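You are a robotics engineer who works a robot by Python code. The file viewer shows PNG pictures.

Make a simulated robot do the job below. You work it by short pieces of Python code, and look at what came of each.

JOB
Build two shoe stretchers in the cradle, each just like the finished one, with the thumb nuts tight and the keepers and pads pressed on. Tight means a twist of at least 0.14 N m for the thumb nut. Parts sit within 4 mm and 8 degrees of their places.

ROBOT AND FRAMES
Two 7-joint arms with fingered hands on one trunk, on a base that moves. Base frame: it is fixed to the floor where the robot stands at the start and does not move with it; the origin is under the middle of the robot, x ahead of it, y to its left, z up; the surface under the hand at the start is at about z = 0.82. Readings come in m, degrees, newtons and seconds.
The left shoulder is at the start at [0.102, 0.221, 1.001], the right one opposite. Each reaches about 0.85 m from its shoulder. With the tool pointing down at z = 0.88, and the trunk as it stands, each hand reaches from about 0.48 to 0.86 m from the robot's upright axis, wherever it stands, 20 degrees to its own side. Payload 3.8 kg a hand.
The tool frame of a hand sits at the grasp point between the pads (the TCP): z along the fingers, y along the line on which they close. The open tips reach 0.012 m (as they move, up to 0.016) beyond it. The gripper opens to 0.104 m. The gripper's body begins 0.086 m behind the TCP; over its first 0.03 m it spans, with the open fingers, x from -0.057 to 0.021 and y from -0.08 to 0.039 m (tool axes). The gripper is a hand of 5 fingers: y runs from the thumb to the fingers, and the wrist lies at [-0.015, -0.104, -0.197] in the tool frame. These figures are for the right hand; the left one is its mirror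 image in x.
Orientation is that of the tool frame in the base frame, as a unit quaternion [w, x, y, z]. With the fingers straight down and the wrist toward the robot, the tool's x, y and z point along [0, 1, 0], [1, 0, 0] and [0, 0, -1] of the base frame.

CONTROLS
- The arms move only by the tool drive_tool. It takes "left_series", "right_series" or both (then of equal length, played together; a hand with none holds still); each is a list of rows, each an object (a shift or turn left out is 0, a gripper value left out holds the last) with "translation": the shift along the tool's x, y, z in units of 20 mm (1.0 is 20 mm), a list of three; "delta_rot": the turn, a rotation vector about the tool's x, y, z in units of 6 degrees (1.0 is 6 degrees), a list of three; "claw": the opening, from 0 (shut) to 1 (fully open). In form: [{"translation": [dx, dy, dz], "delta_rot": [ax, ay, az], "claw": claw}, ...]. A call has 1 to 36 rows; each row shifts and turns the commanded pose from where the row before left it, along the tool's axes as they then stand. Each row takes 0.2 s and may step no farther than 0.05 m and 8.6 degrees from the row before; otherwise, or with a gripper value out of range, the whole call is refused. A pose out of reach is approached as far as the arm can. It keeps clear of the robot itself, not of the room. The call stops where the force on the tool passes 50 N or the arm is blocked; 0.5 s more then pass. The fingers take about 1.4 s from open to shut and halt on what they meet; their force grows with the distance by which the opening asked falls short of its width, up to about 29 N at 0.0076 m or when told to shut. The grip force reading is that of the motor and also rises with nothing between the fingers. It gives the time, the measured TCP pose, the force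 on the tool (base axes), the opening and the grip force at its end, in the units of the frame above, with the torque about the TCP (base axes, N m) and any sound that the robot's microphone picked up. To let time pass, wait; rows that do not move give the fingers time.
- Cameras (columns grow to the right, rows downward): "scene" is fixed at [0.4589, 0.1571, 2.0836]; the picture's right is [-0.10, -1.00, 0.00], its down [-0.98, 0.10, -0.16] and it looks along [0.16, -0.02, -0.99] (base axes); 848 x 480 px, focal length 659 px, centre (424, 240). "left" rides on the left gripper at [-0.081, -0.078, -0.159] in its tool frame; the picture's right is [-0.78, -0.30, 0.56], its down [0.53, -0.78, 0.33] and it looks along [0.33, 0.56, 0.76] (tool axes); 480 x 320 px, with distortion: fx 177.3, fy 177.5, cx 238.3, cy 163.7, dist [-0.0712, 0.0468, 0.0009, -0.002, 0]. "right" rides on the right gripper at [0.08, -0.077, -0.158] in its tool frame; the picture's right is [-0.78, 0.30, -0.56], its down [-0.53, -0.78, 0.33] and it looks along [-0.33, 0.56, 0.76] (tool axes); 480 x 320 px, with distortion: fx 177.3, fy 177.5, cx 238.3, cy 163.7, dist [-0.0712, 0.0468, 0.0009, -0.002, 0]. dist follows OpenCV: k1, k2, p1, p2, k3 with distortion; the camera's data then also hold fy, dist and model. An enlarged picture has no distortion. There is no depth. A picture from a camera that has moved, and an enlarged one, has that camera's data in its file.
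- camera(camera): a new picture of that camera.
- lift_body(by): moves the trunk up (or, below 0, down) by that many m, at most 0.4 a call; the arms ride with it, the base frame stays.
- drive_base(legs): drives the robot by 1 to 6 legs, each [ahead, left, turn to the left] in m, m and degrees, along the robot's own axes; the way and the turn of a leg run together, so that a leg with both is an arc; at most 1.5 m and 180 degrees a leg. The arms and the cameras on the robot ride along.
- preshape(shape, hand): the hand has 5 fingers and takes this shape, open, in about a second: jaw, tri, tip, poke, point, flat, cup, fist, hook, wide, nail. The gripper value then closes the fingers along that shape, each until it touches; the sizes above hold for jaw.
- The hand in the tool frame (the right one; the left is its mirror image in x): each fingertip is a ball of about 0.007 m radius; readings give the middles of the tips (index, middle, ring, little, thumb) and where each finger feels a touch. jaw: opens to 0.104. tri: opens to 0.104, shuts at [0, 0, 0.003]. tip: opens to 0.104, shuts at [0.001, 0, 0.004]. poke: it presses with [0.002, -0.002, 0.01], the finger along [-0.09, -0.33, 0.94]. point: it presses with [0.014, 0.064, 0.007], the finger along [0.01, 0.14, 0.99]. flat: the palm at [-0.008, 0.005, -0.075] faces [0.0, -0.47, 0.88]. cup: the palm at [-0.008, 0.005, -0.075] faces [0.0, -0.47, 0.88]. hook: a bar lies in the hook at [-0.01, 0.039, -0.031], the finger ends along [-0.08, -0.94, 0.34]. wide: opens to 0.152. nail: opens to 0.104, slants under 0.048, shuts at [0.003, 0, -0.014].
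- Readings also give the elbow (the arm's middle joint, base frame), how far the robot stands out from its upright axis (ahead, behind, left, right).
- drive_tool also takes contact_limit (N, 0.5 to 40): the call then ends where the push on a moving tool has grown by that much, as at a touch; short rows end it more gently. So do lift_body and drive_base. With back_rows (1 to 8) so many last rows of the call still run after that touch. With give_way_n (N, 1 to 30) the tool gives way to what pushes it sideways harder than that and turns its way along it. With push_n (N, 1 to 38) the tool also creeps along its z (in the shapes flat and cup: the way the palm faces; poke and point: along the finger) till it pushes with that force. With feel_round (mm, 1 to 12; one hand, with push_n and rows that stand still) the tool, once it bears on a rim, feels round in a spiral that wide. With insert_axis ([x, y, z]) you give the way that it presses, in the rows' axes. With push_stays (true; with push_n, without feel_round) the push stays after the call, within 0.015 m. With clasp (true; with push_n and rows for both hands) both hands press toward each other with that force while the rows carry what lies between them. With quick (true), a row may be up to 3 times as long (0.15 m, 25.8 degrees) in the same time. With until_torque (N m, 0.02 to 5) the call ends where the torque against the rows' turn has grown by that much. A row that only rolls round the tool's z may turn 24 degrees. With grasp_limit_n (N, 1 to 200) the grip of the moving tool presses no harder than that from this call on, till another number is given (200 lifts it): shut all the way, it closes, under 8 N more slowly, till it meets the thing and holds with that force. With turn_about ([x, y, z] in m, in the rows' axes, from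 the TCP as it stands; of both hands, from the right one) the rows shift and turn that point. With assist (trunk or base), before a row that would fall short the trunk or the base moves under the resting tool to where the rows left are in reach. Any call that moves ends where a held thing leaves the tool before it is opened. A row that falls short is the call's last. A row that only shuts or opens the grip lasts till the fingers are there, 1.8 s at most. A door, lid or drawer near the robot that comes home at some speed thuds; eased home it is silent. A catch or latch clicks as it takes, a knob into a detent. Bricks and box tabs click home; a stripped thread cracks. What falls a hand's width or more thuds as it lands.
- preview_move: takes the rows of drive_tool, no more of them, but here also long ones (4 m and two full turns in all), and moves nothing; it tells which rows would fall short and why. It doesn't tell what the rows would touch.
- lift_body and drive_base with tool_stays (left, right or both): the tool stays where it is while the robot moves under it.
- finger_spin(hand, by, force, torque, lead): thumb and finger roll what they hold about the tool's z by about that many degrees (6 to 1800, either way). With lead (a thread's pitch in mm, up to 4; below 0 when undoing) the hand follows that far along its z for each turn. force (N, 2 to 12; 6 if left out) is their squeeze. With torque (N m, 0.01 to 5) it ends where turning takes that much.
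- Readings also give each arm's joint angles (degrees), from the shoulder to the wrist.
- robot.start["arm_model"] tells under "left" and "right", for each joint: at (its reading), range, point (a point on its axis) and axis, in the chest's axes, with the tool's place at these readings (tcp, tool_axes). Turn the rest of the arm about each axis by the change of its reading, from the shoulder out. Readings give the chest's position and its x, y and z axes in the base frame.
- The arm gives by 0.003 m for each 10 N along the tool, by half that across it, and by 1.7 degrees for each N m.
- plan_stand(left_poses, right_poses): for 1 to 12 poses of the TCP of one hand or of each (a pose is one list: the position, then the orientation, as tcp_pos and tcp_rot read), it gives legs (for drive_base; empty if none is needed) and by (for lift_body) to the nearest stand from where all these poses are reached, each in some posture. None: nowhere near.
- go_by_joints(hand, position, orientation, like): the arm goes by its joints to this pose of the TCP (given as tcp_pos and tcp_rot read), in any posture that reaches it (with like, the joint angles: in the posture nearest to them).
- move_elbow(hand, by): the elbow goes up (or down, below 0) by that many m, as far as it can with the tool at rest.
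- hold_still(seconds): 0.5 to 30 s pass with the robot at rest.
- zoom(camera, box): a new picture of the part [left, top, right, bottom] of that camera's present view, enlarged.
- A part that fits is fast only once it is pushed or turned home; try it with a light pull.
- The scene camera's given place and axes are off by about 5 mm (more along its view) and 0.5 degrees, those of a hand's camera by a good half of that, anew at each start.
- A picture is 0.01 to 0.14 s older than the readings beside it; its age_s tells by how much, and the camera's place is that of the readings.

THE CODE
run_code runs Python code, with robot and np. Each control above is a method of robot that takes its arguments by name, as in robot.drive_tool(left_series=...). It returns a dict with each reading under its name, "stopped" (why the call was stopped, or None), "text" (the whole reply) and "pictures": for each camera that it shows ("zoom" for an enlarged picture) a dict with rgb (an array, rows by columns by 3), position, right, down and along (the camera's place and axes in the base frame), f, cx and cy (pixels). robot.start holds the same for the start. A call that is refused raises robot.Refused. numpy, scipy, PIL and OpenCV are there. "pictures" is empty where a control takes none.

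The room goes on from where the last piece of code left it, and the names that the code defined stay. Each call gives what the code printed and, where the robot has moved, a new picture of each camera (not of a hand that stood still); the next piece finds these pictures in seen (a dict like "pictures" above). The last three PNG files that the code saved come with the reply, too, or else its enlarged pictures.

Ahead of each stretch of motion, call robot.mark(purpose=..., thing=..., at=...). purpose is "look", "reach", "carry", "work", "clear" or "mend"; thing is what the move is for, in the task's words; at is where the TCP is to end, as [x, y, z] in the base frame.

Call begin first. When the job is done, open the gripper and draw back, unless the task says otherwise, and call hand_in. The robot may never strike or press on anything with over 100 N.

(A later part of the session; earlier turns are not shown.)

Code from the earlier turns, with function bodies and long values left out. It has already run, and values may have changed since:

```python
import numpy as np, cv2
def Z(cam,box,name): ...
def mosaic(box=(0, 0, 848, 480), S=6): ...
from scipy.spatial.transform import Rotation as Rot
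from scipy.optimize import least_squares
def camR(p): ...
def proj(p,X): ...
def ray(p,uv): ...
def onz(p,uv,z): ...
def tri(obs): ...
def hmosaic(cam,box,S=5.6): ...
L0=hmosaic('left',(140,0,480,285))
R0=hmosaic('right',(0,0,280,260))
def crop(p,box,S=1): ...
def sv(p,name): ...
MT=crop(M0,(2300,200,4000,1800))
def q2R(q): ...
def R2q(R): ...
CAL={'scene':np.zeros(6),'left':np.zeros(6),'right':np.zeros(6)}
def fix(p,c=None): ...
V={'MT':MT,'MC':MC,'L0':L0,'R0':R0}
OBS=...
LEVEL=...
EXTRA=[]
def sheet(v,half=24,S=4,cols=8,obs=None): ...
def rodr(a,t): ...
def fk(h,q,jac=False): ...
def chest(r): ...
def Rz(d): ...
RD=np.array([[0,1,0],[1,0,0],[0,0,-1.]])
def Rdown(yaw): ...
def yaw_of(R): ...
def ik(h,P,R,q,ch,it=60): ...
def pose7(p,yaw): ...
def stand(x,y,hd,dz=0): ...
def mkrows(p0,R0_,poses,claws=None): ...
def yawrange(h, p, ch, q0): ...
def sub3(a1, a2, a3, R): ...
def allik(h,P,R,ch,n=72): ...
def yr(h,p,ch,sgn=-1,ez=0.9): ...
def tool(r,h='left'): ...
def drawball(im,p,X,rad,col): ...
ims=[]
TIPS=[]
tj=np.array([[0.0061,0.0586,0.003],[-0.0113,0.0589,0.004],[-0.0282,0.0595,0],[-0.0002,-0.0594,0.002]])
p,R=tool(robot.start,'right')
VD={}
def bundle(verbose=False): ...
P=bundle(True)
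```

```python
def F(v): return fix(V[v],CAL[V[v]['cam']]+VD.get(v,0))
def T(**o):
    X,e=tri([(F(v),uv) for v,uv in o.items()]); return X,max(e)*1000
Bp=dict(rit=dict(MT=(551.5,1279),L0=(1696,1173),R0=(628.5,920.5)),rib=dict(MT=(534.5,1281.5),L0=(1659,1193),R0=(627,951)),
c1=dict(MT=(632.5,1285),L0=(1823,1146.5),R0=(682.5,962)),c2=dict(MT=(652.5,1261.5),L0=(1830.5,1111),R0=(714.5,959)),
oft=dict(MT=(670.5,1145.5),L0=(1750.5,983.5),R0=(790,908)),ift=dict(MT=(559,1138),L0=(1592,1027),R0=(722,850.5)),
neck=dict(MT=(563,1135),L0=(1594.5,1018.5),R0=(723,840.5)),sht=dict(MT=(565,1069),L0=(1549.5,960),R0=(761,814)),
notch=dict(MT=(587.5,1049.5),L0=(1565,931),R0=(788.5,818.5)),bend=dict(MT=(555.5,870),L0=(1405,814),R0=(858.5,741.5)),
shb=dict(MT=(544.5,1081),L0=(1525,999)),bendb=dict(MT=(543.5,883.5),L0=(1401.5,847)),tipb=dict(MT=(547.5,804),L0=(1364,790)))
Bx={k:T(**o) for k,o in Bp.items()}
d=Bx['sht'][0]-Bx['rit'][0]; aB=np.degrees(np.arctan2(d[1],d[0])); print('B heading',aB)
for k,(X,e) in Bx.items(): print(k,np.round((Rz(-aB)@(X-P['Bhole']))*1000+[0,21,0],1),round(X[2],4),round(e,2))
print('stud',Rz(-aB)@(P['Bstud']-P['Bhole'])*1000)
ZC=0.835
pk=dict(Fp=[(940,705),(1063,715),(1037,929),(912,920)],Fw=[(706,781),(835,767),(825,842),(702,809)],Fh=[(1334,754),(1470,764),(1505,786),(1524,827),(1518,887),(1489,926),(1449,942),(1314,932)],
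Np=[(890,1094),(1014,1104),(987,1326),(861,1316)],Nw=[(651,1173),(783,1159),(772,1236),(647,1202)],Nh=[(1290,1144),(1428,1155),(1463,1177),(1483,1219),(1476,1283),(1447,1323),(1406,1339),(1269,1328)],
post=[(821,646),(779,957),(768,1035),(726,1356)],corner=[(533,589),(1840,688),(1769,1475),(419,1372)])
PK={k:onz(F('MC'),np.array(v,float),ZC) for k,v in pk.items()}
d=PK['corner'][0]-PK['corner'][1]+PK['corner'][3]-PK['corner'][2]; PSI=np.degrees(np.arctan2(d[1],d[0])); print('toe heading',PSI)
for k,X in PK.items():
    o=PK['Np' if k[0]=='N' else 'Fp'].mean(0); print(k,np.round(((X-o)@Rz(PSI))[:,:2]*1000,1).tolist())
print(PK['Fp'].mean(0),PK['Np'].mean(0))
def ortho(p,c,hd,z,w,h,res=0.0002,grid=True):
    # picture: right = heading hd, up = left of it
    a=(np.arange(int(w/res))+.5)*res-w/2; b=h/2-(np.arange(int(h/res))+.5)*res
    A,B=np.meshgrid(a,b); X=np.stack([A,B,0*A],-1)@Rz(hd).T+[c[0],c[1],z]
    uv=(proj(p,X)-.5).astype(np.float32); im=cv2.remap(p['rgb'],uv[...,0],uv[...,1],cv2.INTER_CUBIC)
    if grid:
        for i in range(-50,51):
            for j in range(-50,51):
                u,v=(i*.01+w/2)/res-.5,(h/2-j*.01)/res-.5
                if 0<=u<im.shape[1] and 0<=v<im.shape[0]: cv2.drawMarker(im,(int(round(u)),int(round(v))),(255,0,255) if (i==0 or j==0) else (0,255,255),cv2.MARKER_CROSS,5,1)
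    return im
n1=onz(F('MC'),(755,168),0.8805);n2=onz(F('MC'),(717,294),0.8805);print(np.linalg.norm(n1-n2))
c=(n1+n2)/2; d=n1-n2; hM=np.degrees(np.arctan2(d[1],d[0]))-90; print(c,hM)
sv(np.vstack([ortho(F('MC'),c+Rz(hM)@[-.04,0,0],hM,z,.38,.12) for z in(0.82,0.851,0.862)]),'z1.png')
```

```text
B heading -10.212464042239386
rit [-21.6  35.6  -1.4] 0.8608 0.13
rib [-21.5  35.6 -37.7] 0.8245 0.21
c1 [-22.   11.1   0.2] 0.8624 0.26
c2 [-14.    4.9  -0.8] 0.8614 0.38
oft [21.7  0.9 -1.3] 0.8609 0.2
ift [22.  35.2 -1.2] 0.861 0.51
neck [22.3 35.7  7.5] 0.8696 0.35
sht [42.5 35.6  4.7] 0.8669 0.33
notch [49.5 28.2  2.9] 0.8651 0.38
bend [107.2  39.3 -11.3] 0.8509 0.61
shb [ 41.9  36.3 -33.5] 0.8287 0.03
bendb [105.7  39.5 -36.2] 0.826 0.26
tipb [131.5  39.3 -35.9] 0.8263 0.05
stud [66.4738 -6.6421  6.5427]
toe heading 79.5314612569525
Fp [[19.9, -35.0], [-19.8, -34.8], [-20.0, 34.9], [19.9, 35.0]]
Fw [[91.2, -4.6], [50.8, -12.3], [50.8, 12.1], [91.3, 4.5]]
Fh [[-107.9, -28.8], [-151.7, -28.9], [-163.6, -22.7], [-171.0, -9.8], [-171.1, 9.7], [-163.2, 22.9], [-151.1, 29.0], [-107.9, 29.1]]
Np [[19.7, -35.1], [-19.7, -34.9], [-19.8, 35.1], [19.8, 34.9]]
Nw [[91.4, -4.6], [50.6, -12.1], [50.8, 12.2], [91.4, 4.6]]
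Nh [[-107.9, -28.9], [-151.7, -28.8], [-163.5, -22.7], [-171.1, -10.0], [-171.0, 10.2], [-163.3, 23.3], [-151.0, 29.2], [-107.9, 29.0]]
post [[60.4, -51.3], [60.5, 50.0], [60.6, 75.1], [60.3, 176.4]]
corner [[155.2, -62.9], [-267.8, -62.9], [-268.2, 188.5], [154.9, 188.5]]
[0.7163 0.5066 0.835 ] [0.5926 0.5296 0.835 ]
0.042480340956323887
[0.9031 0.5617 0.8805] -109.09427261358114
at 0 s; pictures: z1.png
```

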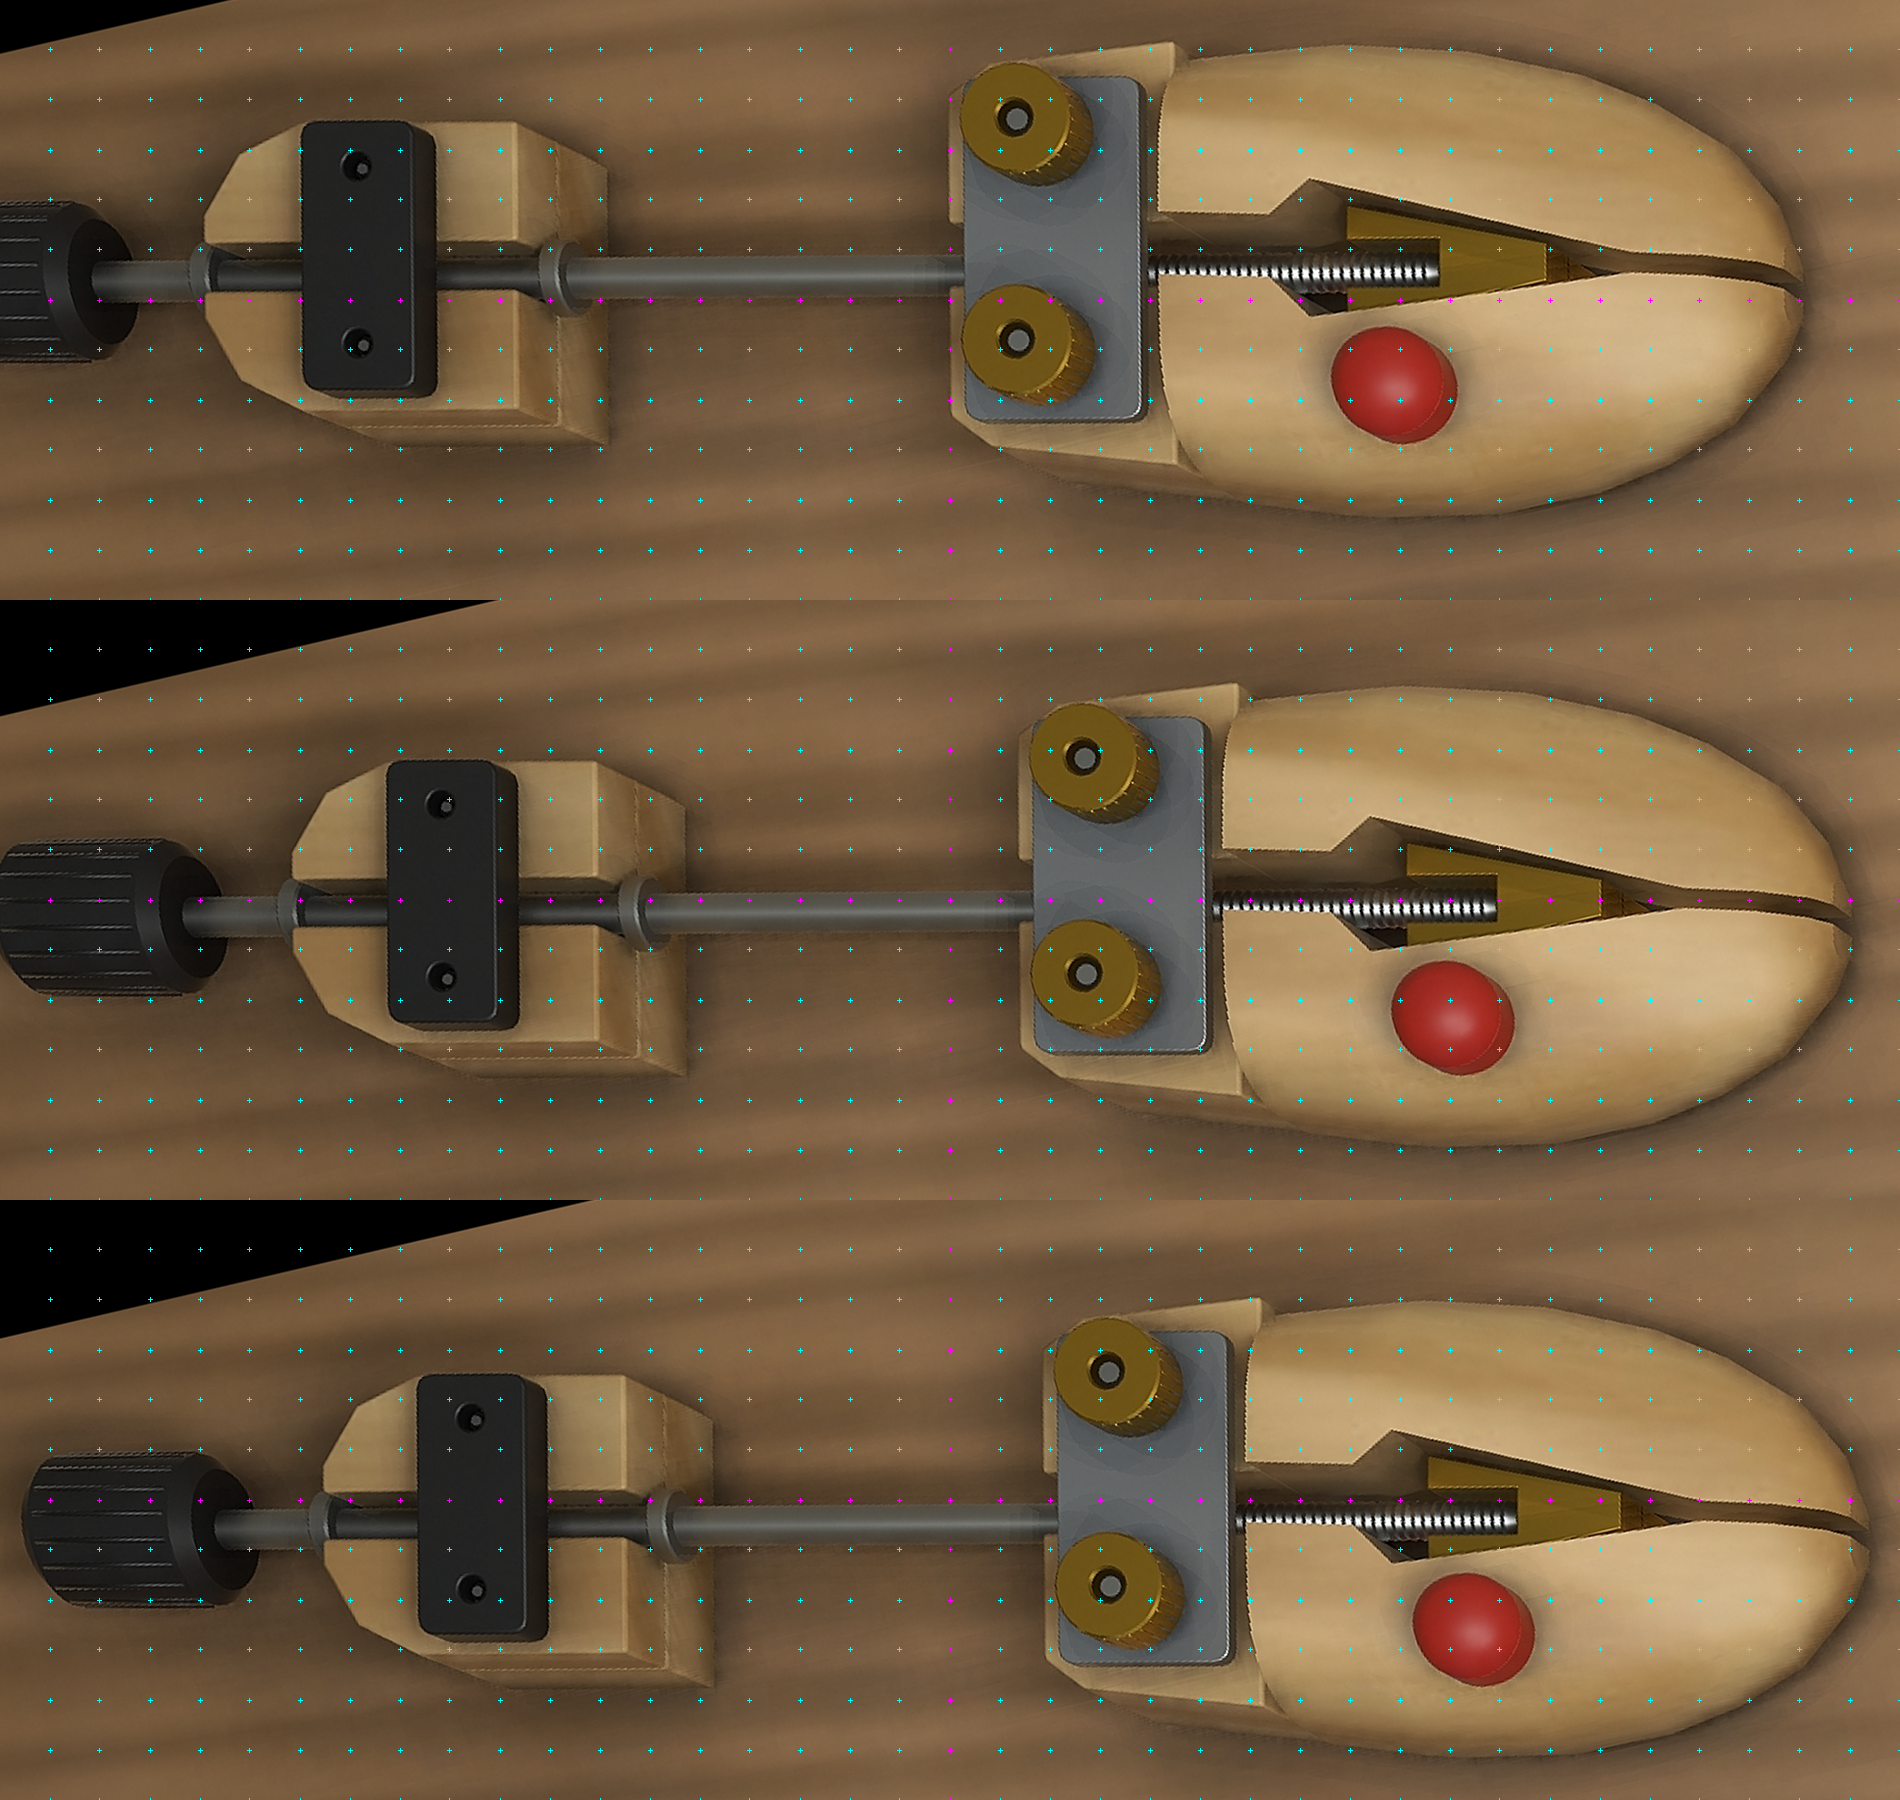

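```python
from scipy.spatial.transform import Slerp
ST={'r':robot.start}; LOG=[]
CMD={h:tool(robot.start,h) for h in('left','right')}
CLAW={'left':1.0,'right':1.0}
def show(r,h='left'):
    p,R=tool(r,h); tilt=np.degrees(np.arccos(np.clip(-R[2,2],-1,1)))
    print(f"t={r['clock']} stop={r['stopped']} p={p} yaw={yaw_of(R):.2f} tilt={tilt:.2f} F={r[h+'_force']} M={r[h+'_moment']} w={r[h+'_gripper_width']} g={r[h+'_grasp_force']}")
    known=('clock','left_','right_','trunk travel','robot x','stands out','chest ')
    ex=[l for l in r['text'].split('\n') if l and (not l.startswith(known) or 'touch' in l or 'mean' in l)]
    print('   q',r[h+'_joint angles'],'elbow',r[h+'_elbow'],*ex,sep=' | ')
def note(r,h='left'):
    ST['r']=r; LOG.append({k:v for k,v in r.items() if k!='pictures'}); show(r,h); return r
def path(start,wps,vmax=0.045,wmax=8.0,rad=0.04,acc=0.018,vend=0.004,v0=0.004):
    # wps: (position, rotation); corners rounded; speed eased at both ends; returns the pose of each row
    ps=[np.array(start[0],float)]+[np.array(w[0],float) for w in wps]; Rs=Rot.from_matrix([start[1]]+[w[1] for w in wps])
    k=vmax/np.radians(wmax); n=len(ps)
    L=np.array([max(np.linalg.norm(ps[i+1]-ps[i]),k*(Rs[i+1]*Rs[i].inv()).magnitude(),1e-6) for i in range(n-1)]); S=np.r_[0,np.cumsum(L)]
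    s=np.unique(np.r_[np.linspace(0,S[-1],1500),S]); X=np.stack([np.interp(s,S,np.array(ps)[:,j]) for j in range(3)],1)
    for i in range(1,n-1):
        r_=min(rad,L[i-1]*.5,L[i]*.5); m=abs(s-S[i])<r_; t=((s[m]-S[i]+r_)/(2*r_))[:,None]
        a=ps[i]+(ps[i-1]-ps[i])*r_/L[i-1]; b=ps[i]+(ps[i+1]-ps[i])*r_/L[i]; X[m]=(1-t)**2*a+2*t*(1-t)*ps[i]+t*t*b
    sl=Slerp(S,Rs); T=S[-1]; g=np.linspace(0,T,2000)
    v=np.minimum(vmax,np.minimum(np.sqrt(v0**2+2*acc*g),np.sqrt(vend**2+2*acc*(T-g)))); tt=np.r_[0,np.cumsum(np.diff(g)*2/(v[1:]+v[:-1]))]
    N=max(1,int(np.ceil(tt[-1]))); u=np.minimum(np.interp(np.arange(1,N+1)*tt[-1]/N,tt,g),T)
    return [(np.array([np.interp(x,s,X[:,j]) for j in range(3)]),sl(x).as_matrix()) for x in u]
def ypath(*w):  # waypoints (x,y,z,yaw); long turns are split so that they keep their sense
    out=[];prev=None
    for a in w:
        a=np.array(a,float)
        if prev is not None and abs(a[3]-prev[3])>150:
            m=(a+prev)/2; out.append((m[:3],Rdown(m[3])))
        out.append((a[:3],Rdown(a[3])));prev=a
    return out
def go(wps,claw=None,h='left',cspan=(0,1),preview=False,hold=0,kw=None,**pk):
    poses=path(CMD[h],wps,**pk); n=len(poses); cl=None
    if claw is not None:
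        f=np.clip(((np.arange(n)+1)/n-cspan[0])/(cspan[1]-cspan[0]),0,1); cl=list(CLAW[h]+(claw-CLAW[h])*f)+[claw]*hold
    poses=poses+[poses[-1]]*hold
    rows=mkrows(*CMD[h],poses,cl)
    if preview:
        r=robot.preview_move(**{h+'_series':rows[:36]}); print(len(rows),'rows:',r['text']); return r
    for i in range(0,len(rows),36):
        r=robot.drive_tool(**{h+'_series':rows[i:i+36]},**(kw or {}))
        if r['stopped']: break
    if claw is not None: CLAW[h]=claw
    note(r,h); p,R=tool(r,h); e=p-poses[-1][0]; er=np.degrees(Rot.from_matrix(R@poses[-1][1].T).as_rotvec())
    print('   rows',len(rows),'err mm',e*1000,'deg',er)
    CMD[h]=(p,R)
    return r
def shape(s,h='left'):
    r=note(robot.preshape(shape=s,hand=h),h); CLAW[h]=1.0; print(r[h+'_fingertips']); return r
pc=(P['p1far']+P['p1near'])/2; d=P['p1far']-P['p1near']; py=np.degrees(np.arctan2(d[1],d[0])); print(pc,py)
tgt=[pc[0],pc[1],0.925]
w=ypath((pc[0]-.01,pc[1]+.012,0.98,py),(*tgt,py))
go(w,preview=True)
robot.mark(purpose='reach',thing='stud plate of the first stretcher',at=[float(pc[0]),float(pc[1]),0.875])
shape('tip')
r=go(w,claw=0.64); print(r['text'])
```

```text
[ 0.6807 -0.0076  0.8844] -0.5519356517956227
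9 rows: every row is in reach
left fingertips at the last pose, as now bent (base frame): [[0.738, -0.015, 0.924], [0.739, 0.002, 0.923], [0.74, 0.019, 0.927], [0.737, 0.034, 0.946], [0.621, -0.008, 0.925]]
t=0.9 stop=None p=[0.5423 0.1663 1.0947] yaw=0.00 tilt=0.16 F=[-0.1, -1.0, 0.9] M=[-0.05, 0.01, 0.03] w=0.1035 g=0.1
   q | [117.2, 38.6, -47.7, 99.5, 69.9, -115.2, 48.0] | elbow | [0.3397, 0.3853, 1.0542]
[[-0.0003, 0.0581, 0.0032], [0.0099, -0.0045, -0.0423], [0.0245, -0.008, -0.0501], [0.036, -0.0091, -0.0562], [0.001, -0.0591, 0.002]]
t=3.3 stop=None p=[ 0.6808 -0.0084  0.927 ] yaw=-0.49 tilt=0.41 F=[-0.4, 0.3, -0.7] M=[-0.01, -0.03, -0.01] w=0.0674 g=0.0
   q | [112.5, 13.9, -74.0, 73.1, 57.6, -86.3, 55.2] | elbow | [0.3913, 0.264, 1.0288] | left joints allow a turn about the tool's z of: [90.0, -60.0]
   rows 9 err mm [ 0.0542 -0.8209  2.    ] deg [-0.4048  0.083   0.0657]
clock: 3.3
left_tcp_pos: [0.6808, -0.0084, 0.927]
left_tcp_rot: [0.002, 0.71, 0.704, -0.003]
left_force: [-0.4, 0.3, -0.7]
left_moment: [-0.01, -0.03, -0.01]
left_gripper_width: 0.0674
left_grasp_force: 0.0
left_shape: tip
left_fingertips: [[0.0001, 0.0403, 0.0038], [0.0094, -0.0039, -0.047], [0.0254, -0.0072, -0.0546], [0.0366, -0.0077, -0.0613], [-0.0001, -0.0411, 0.0045]]
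left_joint angles: [112.5, 13.9, -74.0, 73.1, 57.6, -86.3, 55.2]
left_elbow: [0.3913, 0.264, 1.0288]
right_tcp_pos: [0.4207, -0.1932, 1.132]
right_tcp_rot: [0.0, 0.707, 0.707, 0.0]
right_force: [0.6, 0.9, 0.1]
right_moment: [-0.01, -0.02, 0.01]
right_gripper_width: 0.1034
right_grasp_force: 0.0
right_shape: jaw
right_fingertips: [[0.0063, 0.0583, 0.0026], [-0.0116, 0.0586, 0.0045], [-0.0284, 0.0588, -0.0004], [-0.0434, 0.0569, -0.0194], [0.0006, -0.0595, 0.0018]]
right_joint angles: [138.0, 55.0, -58.2, 113.5, -83.7, 115.0, -121.4]
right_elbow: [0.2547, -0.4482, 1.1073]
left joints allow a turn about the tool's z of: [90.0, -60.0]
trunk travel left (down, up): [-0.1, 0.356]
robot x, y, heading: [0.0003, 0.0012, -0.2]
stands out: [0.737, 0.316, 0.338, 0.522]
chest position: [0.0639, -0.0004, 1.0158]
chest axes: [[0.9463, 0.0, -0.3232], [0.0, 1.0, 0.0], [0.3232, -0.0001, 0.9463]]
at 3 s; pictures: scene, left
```

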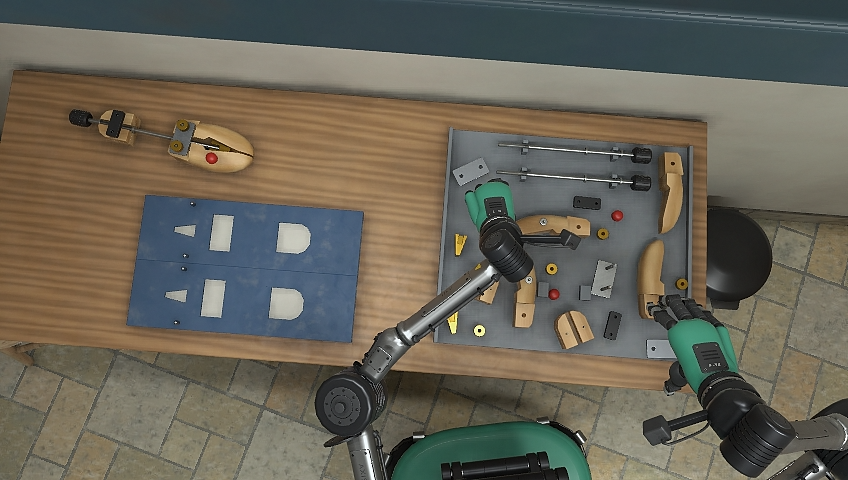

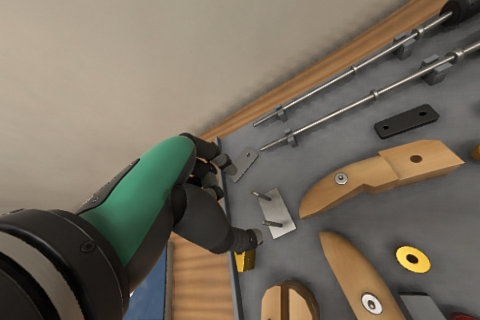

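```python
L1=hmosaic('left',(170,30,450,320)); V['L1']=L1; L1['read']=ST['r']
p,R=tool(ST['r']); print(R.T@(L1['position']-p),camR(L1)@R, L1['rgb'].shape)
def overlay(pic,names=None,tips=None):
    q=fix(pic); im=pic['rgb'].copy()
    for n in (names or P):
        Y=(P[n]-q['position'])@camR(q).T
        if Y[2]>0.02:
            uv=proj(q,P[n])
            if 0<uv[0]<im.shape[1] and 0<uv[1]<im.shape[0]:
                cv2.drawMarker(im,(int(uv[0]),int(uv[1])),(255,0,255),cv2.MARKER_CROSS,7,1)
    if tips is not None:
        p,R=tool(tips)
        for t in np.array(tips['left_fingertips'])[[0,4]]: drawball(im,q,p+R@t,.007,(0,255,0))
    return im
sv(overlay(L1,tips=ST['r']),'z1.png')
rr=robot.camera(camera='right')['pictures']['right']; rr['cam']='right'
uv=proj(fix(rr),p+[0,0,.04]); print(uv)
def zoomat(cam,X,half=40,name=None):
    base=robot.camera(camera=cam)['pictures'][cam]; base['cam']=cam
    uv=proj(fix(base),X); H,W=base['rgb'].shape[:2]; hw=half; hh=half*H/W
    x=float(np.clip(uv[0],hw,W-hw)); y=float(np.clip(uv[1],hh,H-hh))
    z=robot.zoom(camera=cam,box=[int(x-hw),int(y-hh),int(x+hw),int(y+hh)])['pictures']['zoom']; z['cam']=cam; return z
z=zoomat('right',p+[0,0,.04],60); sv(crop(z,(0,0,480,320),2),'z2.png')
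```

```text
[-0.0809 -0.0805 -0.1582] [[-0.7751 -0.2964  0.5579]
 [ 0.5356 -0.7767  0.3315]
 [ 0.3351  0.5558  0.7608]] (1669, 1699, 3)
[166.8643  73.0353]
at 3 s; pictures: z1.png, z2.png
```

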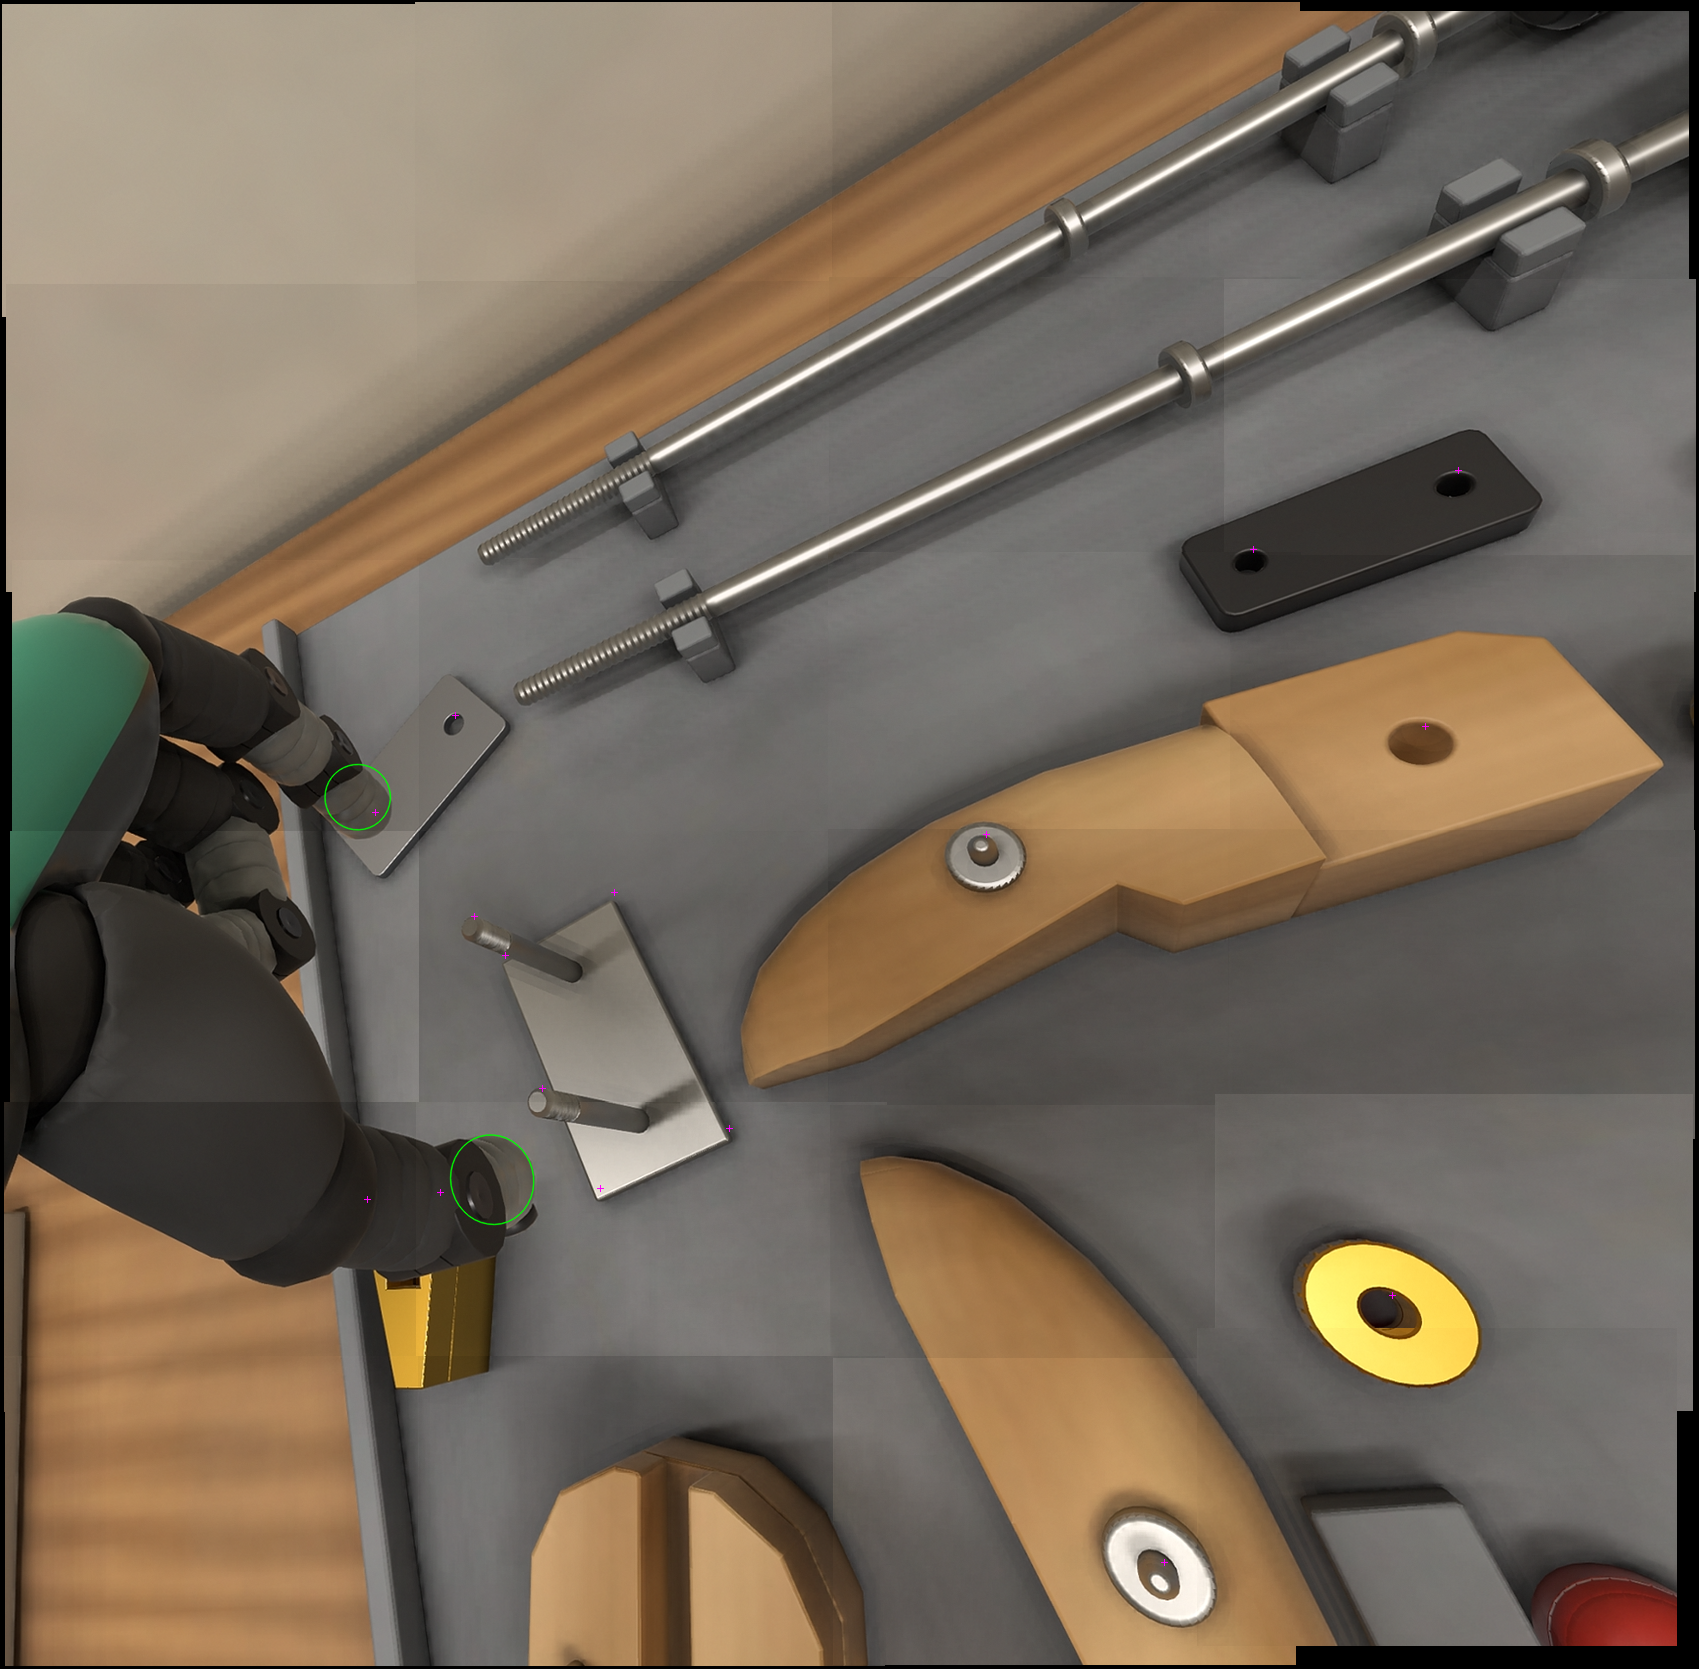

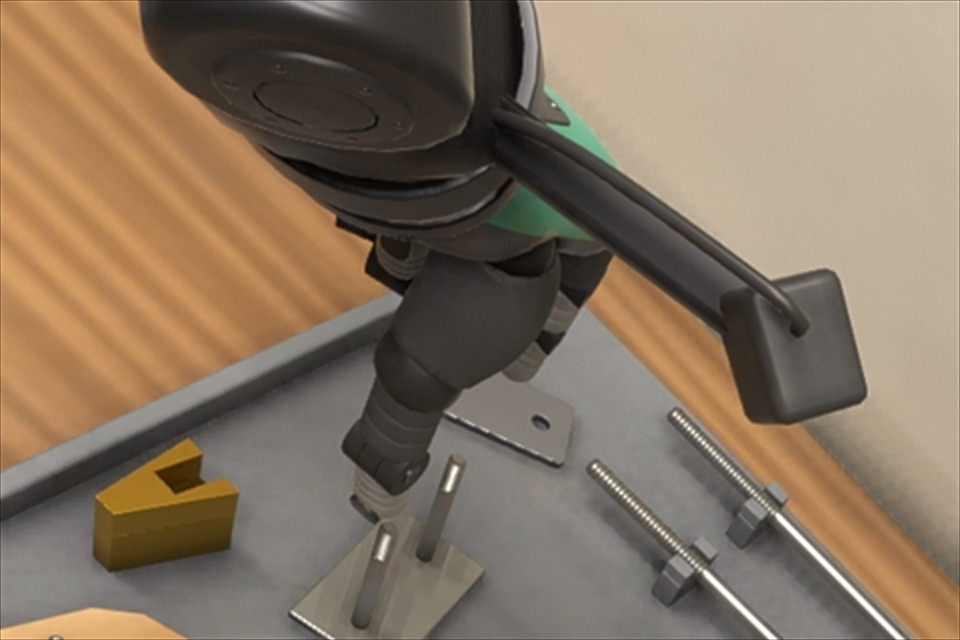

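```python
for n,uv in dict(s1b=(453,723),p1far=(469,929),p1near=(537,1102),p1c2=(611,901),p1c3=(597,1197),p1c4=(726,1138),Ahole=(1421,742),Astud=(981,845),Bstud=(1159,1583),n2=(1389,1312),k1a=(1250,561),k1b=(1456,484)).items(): OBS[n]['L1']=uv
p,R=tool(L1['read']); TIPS.append(('L1',p+R@[0,0.0407,0.004],(357,805)))
import inspect
DSIG=np.array([.0012]*3+[.002]*3)
def bundle(verbose=False):
    names=list(OBS); X0=[P[n] if n in P else tri([(fix(V[v]),uv) for v,uv in OBS[n].items()])[0] for n in names]
    cams=['scene','left','right']; hv=[v for v in V if V[v]['cam']!='scene' and any(v in o for o in OBS.values())]
    byv={v:[(i,OBS[n][v]) for i,n in enumerate(names) if v in OBS[n]] for v in V}
    byv={v:(np.array([i for i,_ in l]),np.array([u for _,u in l],float)) for v,l in byv.items() if l}
    def res(x):
        C={c:x[6*i:6*i+6] for i,c in enumerate(cams)}; D=x[18:18+6*len(hv)].reshape(-1,6); X=x[18+6*len(hv):].reshape(-1,3); r=[]
        Fv={v:fix(V[v],C[V[v]['cam']]+(D[hv.index(v)] if v in hv else 0)) for v in byv}
        for v,(ii,uv) in byv.items(): r.append(((proj(Fv[v],X[ii])-uv)/1.0).ravel())
        for v,Xw,uv in TIPS: r.append((proj(fix(V[v],C[V[v]['cam']]),Xw)-uv)/8)
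        r+= [C['scene']/np.array([.004,.004,.015,.006,.006,.006]),C['left']/np.array([.003,.003,.008,.004,.004,.004]),C['right']/np.array([.003,.003,.008,.004,.004,.004])]
        r.append((D/DSIG).ravel())
        Pp=dict(zip(names,X))
        for g in LEVEL:
            z=np.array([Pp[n][2] for n in g]); r.append((z-z.mean())/0.0002)
        for f in EXTRA: r.append(np.atleast_1d(f(Pp)))
        return np.concatenate(r)
    x0=np.concatenate([CAL[c] for c in cams]+[VD.get(v,np.zeros(6)) for v in hv]+[np.ravel(X0)])
    s=least_squares(res,x0,loss='soft_l1',f_scale=1.5,x_scale=0.001,max_nfev=25)
    for i,c in enumerate(cams): CAL[c]=s.x[6*i:6*i+6]
    D=s.x[18:18+6*len(hv)].reshape(-1,6)
    Pn=dict(zip(names,s.x[18+6*len(hv):].reshape(-1,3)))
    sd=np.sqrt(np.diag(np.linalg.inv(s.jac.T@s.jac)))
    for i,c in enumerate(cams): print(c,CAL[c][:3]*1000,np.degrees(CAL[c][3:]),'sd',sd[6*i:6*i+3]*1000)
    for v,d in zip(hv,D):
        VD[v]=d; s_=''
        if 'read' in V[v]:
            p,R=tool(V[v]['read'],V[v]['cam']); s_=R.T@(F(v)['position']-p)*1000
        print(v,d[:3]*1000,np.degrees(d[3:]),'in tool',s_)
    print('point sd',sd[-3:]*1000)
    print('tips',[np.round(proj(fix(V[v]),Xw)-uv,1).tolist() for v,Xw,uv in TIPS])
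    for n in names:
        e={v:np.round(proj(F(v),Pn[n])-uv,1).tolist() for v,uv in OBS[n].items()}
        if verbose or max(abs(np.array(list(e.values()))).ravel())>2.5: print(n,Pn[n],e if max(abs(np.array(list(e.values()))).ravel())>2.5 else '')
    return Pn
L0['read']=robot.start;R0['read']=robot.start
P=bundle()
print(P['p1far'],P['p1near'],P['cFR'],P['pkN1'])
r=ST['r']; ch=chest(r); pp,RR,_=fk('left',np.radians(r['left_joint angles'])); print('fk',ch[1]@pp+ch[0])
```

```text
scene [ 2.009  -1.4178  0.6278] [-0.2044  0.6532  0.411 ] sd [3.1857 2.9546 4.6241]
left [ 0.4037 -2.7791  3.941 ] [-0.0315 -0.0894 -0.1911] sd [0.8056 0.859  1.8156]
right [ 3.8011 -0.6137 -9.0192] [-0.0395  0.359   0.0077] sd [1.0248 0.9741 1.7876]
L0 [0.0238 0.8734 0.0036] [-0.0496 -0.0101 -0.0113] in tool [ -81.3864  -75.7557 -158.721 ]
R0 [-0.1382 -0.3044  0.0409] [-0.0027  0.039   0.0004] in tool [  80.8429  -80.5712 -165.787 ]
L1 [ 0.1307 -0.6054 -0.1966] [ 0.0205 -0.013  -0.0363] in tool [ -81.879   -75.994  -156.1949]
point sd [1.2408 1.4014 2.6998]
tips [[1.7, -0.1], [1.9, 1.5], [-0.1, 2.8], [-3.9, -2.3], [1.3, -1.3], [2.5, -0.4], [4.2, 1.7], [-0.9, 1.6], [0.8, -7.5]]
[ 0.6995 -0.0071  0.8867] [ 0.6577 -0.0069  0.8867] [0.7268 0.2312 0.8373] [0.6282 0.5406 0.8373]
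fk [ 0.6795 -0.009   0.9287]
at 3 s; pictures: none, as the robot has not moved
```

```python
MOUNT={'p':np.array([-0.0816,-0.0759,-0.1574])}
MOUNT['R']=Rot.from_matrix([camR(F(v))@tool(V[v]['read'])[1] for v in('L0','L1')]).mean().as_matrix()
def tcp_from(cam):
    R=camR(cam).T@MOUNT['R']; return cam['position']-R@MOUNT['p'],R
def cam_from(pic,p,R):
    q=dict(pic); q['position']=p+R@MOUNT['p']; q['right'],q['down'],q['along']=MOUNT['R']@R.T; return q
def ang(R,R2): return np.degrees(Rot.from_matrix(R@R2.T).as_rotvec())
for v in('L0','L1'):
    p,R=tcp_from(F(v)); print(v,p,ang(R,RD))
def go(wps,claw=None,h='left',cspan=(0,1),preview=False,hold=0,kw=None,**pk):
    poses=path(CMD[h],wps,**pk) if wps else []; n=len(poses); cl=None
    if claw is not None:
        f=np.clip(((np.arange(n)+1)/max(n,1)-cspan[0])/(cspan[1]-cspan[0]),0,1); cl=list(CLAW[h]+(claw-CLAW[h])*f)+[claw]*hold
    poses=poses+[poses[-1] if poses else CMD[h]]*hold
    rows=mkrows(*CMD[h],poses,cl)
    if preview:
        r=robot.preview_move(**{h+'_series':rows[:36]}); print(len(rows),'rows:',r['text'].split('\nleft fingertips at')[0]); return r
    for i in range(0,len(rows),36):
        r=robot.drive_tool(**{h+'_series':rows[i:i+36]},**(kw or {}))
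        if r['stopped']: break
    if claw is not None: CLAW[h]=claw
    note(r,h); p,R=tool(r,h); e=p-poses[-1][0]
    print('   rows',len(rows),'err mm',e*1000,'deg',ang(R,poses[-1][1]))
    if r['stopped'] or (kw and 'push_n' in kw): CMD[h]=(p,poses[-1][1] if np.linalg.norm(ang(R,poses[-1][1]))<1 else R)
    else: CMD[h]=poses[-1]
    return r
def grip(c,lim=None,h='left',**kw):
    if lim: kw['grasp_limit_n']=lim
    r=robot.drive_tool(**{h+'_series':[{'claw':float(c)}]},**kw); CLAW[h]=c; note(r,h); print('   tips',np.array(r[h+'_fingertips'])[[0,1,4]].tolist()); return r
CMD['left']=(np.array([0.6807,-0.0083,0.9256]),Rdown(-0.55))
pc=(P['p1far']+P['p1near'])/2; d=P['p1far']-P['p1near']; py=np.degrees(np.arctan2(d[1],d[0])); print(pc,py)
r=go(ypath((pc[0],pc[1],0.905,py),(pc[0],pc[1],0.877,py)))
def look(X,half=60,S=2,read=None,pts=(),cam=None):
    z=zoomat('left',X,half); z['read']=read or ST['r']; return crop(z,(0,0,480,320),S)
z=hmosaic('left',(200,130,340,270)); z['read']=r; V['L2']=z
sv(overlay(z,tips=r),'z1.png'); print(z['rgb'].shape)
```

```text
L0 [0.5424 0.1662 1.0958] [0.043  0.0487 0.0102]
L1 [ 0.6809 -0.0084  0.926 ] [-0.2863  0.0318 -0.4963]
[ 0.6786 -0.007   0.8867] -0.3349026540740434
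t=4.3 stop=None p=[ 0.6775 -0.0075  0.8783] yaw=-0.49 tilt=0.41 F=[0.4, 0.1, 0.7] M=[-0.01, -0.02, -0.01] w=0.0674 g=0.0
   q | [108.3, 16.2, -77.1, 77.2, 55.2, -82.7, 58.7] | elbow | [0.3911, 0.2742, 1.0075] | left joints allow a turn about the tool's z of: [90.0, -70.0]
   rows 3 err mm [-1.1012 -0.4737  1.3   ] deg [-0.405   0.0822 -0.1513]
(865, 887, 3)
at 4 s; pictures: scene, left, z1.png
```

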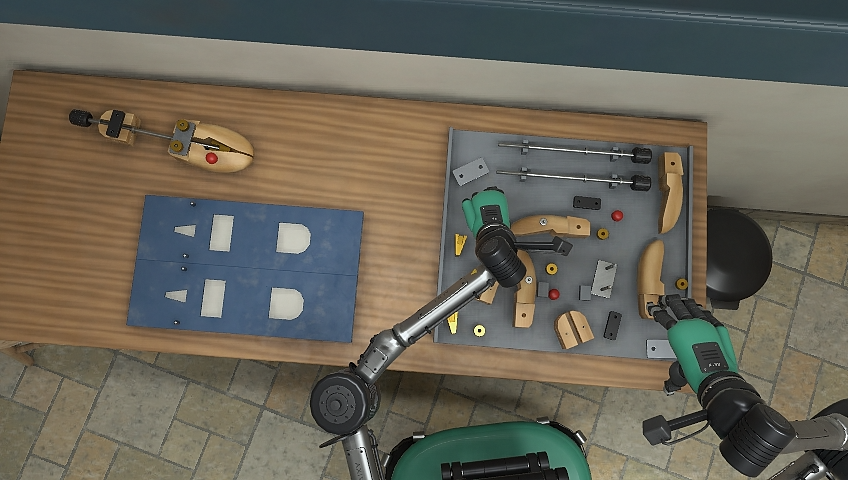

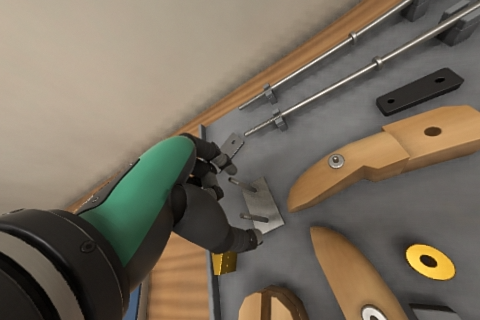

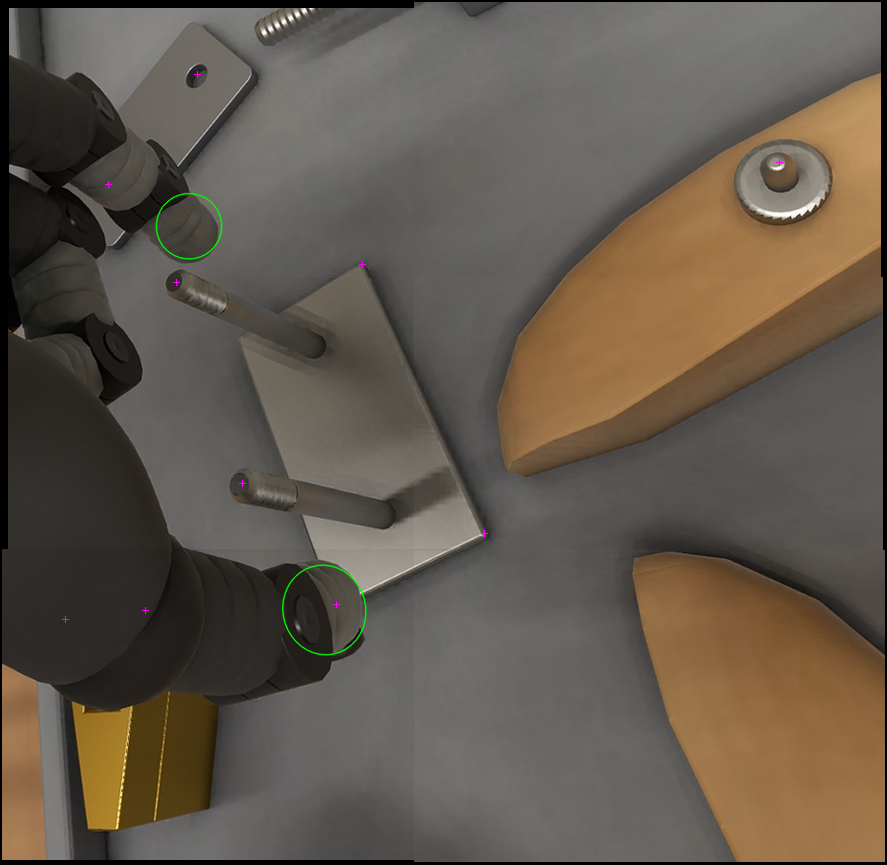

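```python
def pnp(pic,obs,prior=True):
    X=np.array([P[n] if isinstance(n,str) else n for n in obs],float); U=np.array(list(obs.values()),float)
    def res(d): return np.r_[(proj(fix(pic,CAL[pic['cam']]+d),X)-U).ravel(),d/DSIG]
    s=least_squares(res,np.zeros(6),loss='soft_l1',f_scale=1.5,x_scale=.001)
    cam=fix(pic,CAL[pic['cam']]+s.x); p,R=tcp_from(cam)
    print('pnp res',np.round(res(s.x)[:-6],1).tolist(),'d',s.x[:3]*1000,np.degrees(s.x[3:]))
    print('  vision tcp',p,'yaw %.2f'%yaw_of(R),'minus cmd',(p-CMD['left'][0])*1000,ang(R,CMD['left'][1]),'minus reading',(p-tool(pic['read'])[0])*1000)
    return cam
o=dict(s1b=(196,76),p1far=(174,285),p1near=(239,485),p1c2=(362,265),p1c4=(484,535),Astud=(776,164))
c=pnp(V['L2'],o)
for n,uv in o.items(): OBS[n]['L2']=uv
p,R=tcp_from(c); print('studs in tool',R.T@(P['p1far']-p)*1000,R.T@(P['p1near']-p)*1000)
```

```text
pnp res [-0.0, -0.1, 0.3, -0.8, 0.8, 0.4, -1.1, 0.8, -1.4, -0.3, 0.6, 0.0] d [ 0.7236 -0.2566 -0.1006] [ 0.0258 -0.0737  0.0593]
  vision tcp [ 0.6785 -0.0067  0.8771] yaw -0.55 minus cmd [-0.0787  0.3262  0.1035] [-0.2534  0.0011 -0.2165] minus reading [ 1.0225  0.7999 -1.1965]
studs in tool [-0.2891 20.9638 -9.6233] [ -0.4467 -20.7999  -9.5863]
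at 4 s; pictures: none, as the robot has not moved
```

```python
r=grip(0.0,12)
print(r['text'].split('right_tcp_pos')[0])
def cradle_frames():
    global PK,PSI,ORG,ZC
    ZC=float(np.mean([P[n][2] for n in LEVEL[7]]))
    PK={k:onz(F('MC'),np.array(v,float),ZC) for k,v in pk.items()}
    d=PK['corner'][0]-PK['corner'][1]+PK['corner'][3]-PK['corner'][2]; PSI=np.degrees(np.arctan2(d[1],d[0]))
    ORG={'N':PK['Np'].mean(0),'F':PK['Fp'].mean(0)}; print(ZC,PSI,ORG)
cradle_frames()
def cr(st,s,t=0,h=0): return ORG[st]+Rz(PSI)@np.array([s,t,0])/1000+[0,0,h/1000]   # s to the toe, t to the toe's left, h over the cradle's top, in mm
z=hmosaic('left',(200,150,300,250)); z['read']=r; sv(overlay(z,tips=r),'z1.png')
```

```text
t=6.0 stop=None p=[ 0.6773 -0.007   0.8785] yaw=-0.49 tilt=0.41 F=[-0.2, 0.8, 0.8] M=[0.02, 0.03, 0.0] w=0.0403 g=12.6
   q | [108.4, 16.2, -77.1, 77.1, 55.2, -82.8, 58.6] | elbow | [0.3911, 0.2742, 1.0075] | left_mean force: [0.24, 0.14, 0.39] | left_touch: [[-0.0011, 0.0227, 0.0051], -, -, -, [-0.0019, -0.0252, 0.0038]] | right_mean force: [0.0, -0.36, -0.22] | left joints allow a turn about the tool's z of: [90.0, -70.0]
   tips [[0.0002, 0.0271, 0.004], [0.0088, -0.0042, -0.0522], [0.0, -0.0292, 0.0034]]
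clock: 6.0
left_tcp_pos: [0.6773, -0.007, 0.8785]
left_tcp_rot: [0.002, 0.71, 0.704, -0.003]
left_force: [-0.2, 0.8, 0.8]
left_mean force: [0.24, 0.14, 0.39]
left_moment: [0.02, 0.03, 0.0]
left_gripper_width: 0.0403
left_grasp_force: 12.6
left_shape: tip
left_fingertips: [[0.0002, 0.0271, 0.004], [0.0088, -0.0042, -0.0522], [0.025, -0.0081, -0.0595], [0.0359, -0.008, -0.0659], [0.0, -0.0292, 0.0034]]
left_touch: [[-0.0011, 0.0227, 0.0051], -, -, -, [-0.0019, -0.0252, 0.0038]]
left_joint angles: [108.4, 16.2, -77.1, 77.1, 55.2, -82.8, 58.6]
left_elbow: [0.3911, 0.2742, 1.0075]

0.8373122185806613 79.59635434015674 {'N': array([0.5904, 0.5276, 0.8373]), 'F': array([0.7137, 0.5048, 0.8373])}
at 6 s; pictures: scene, left, z1.png
```

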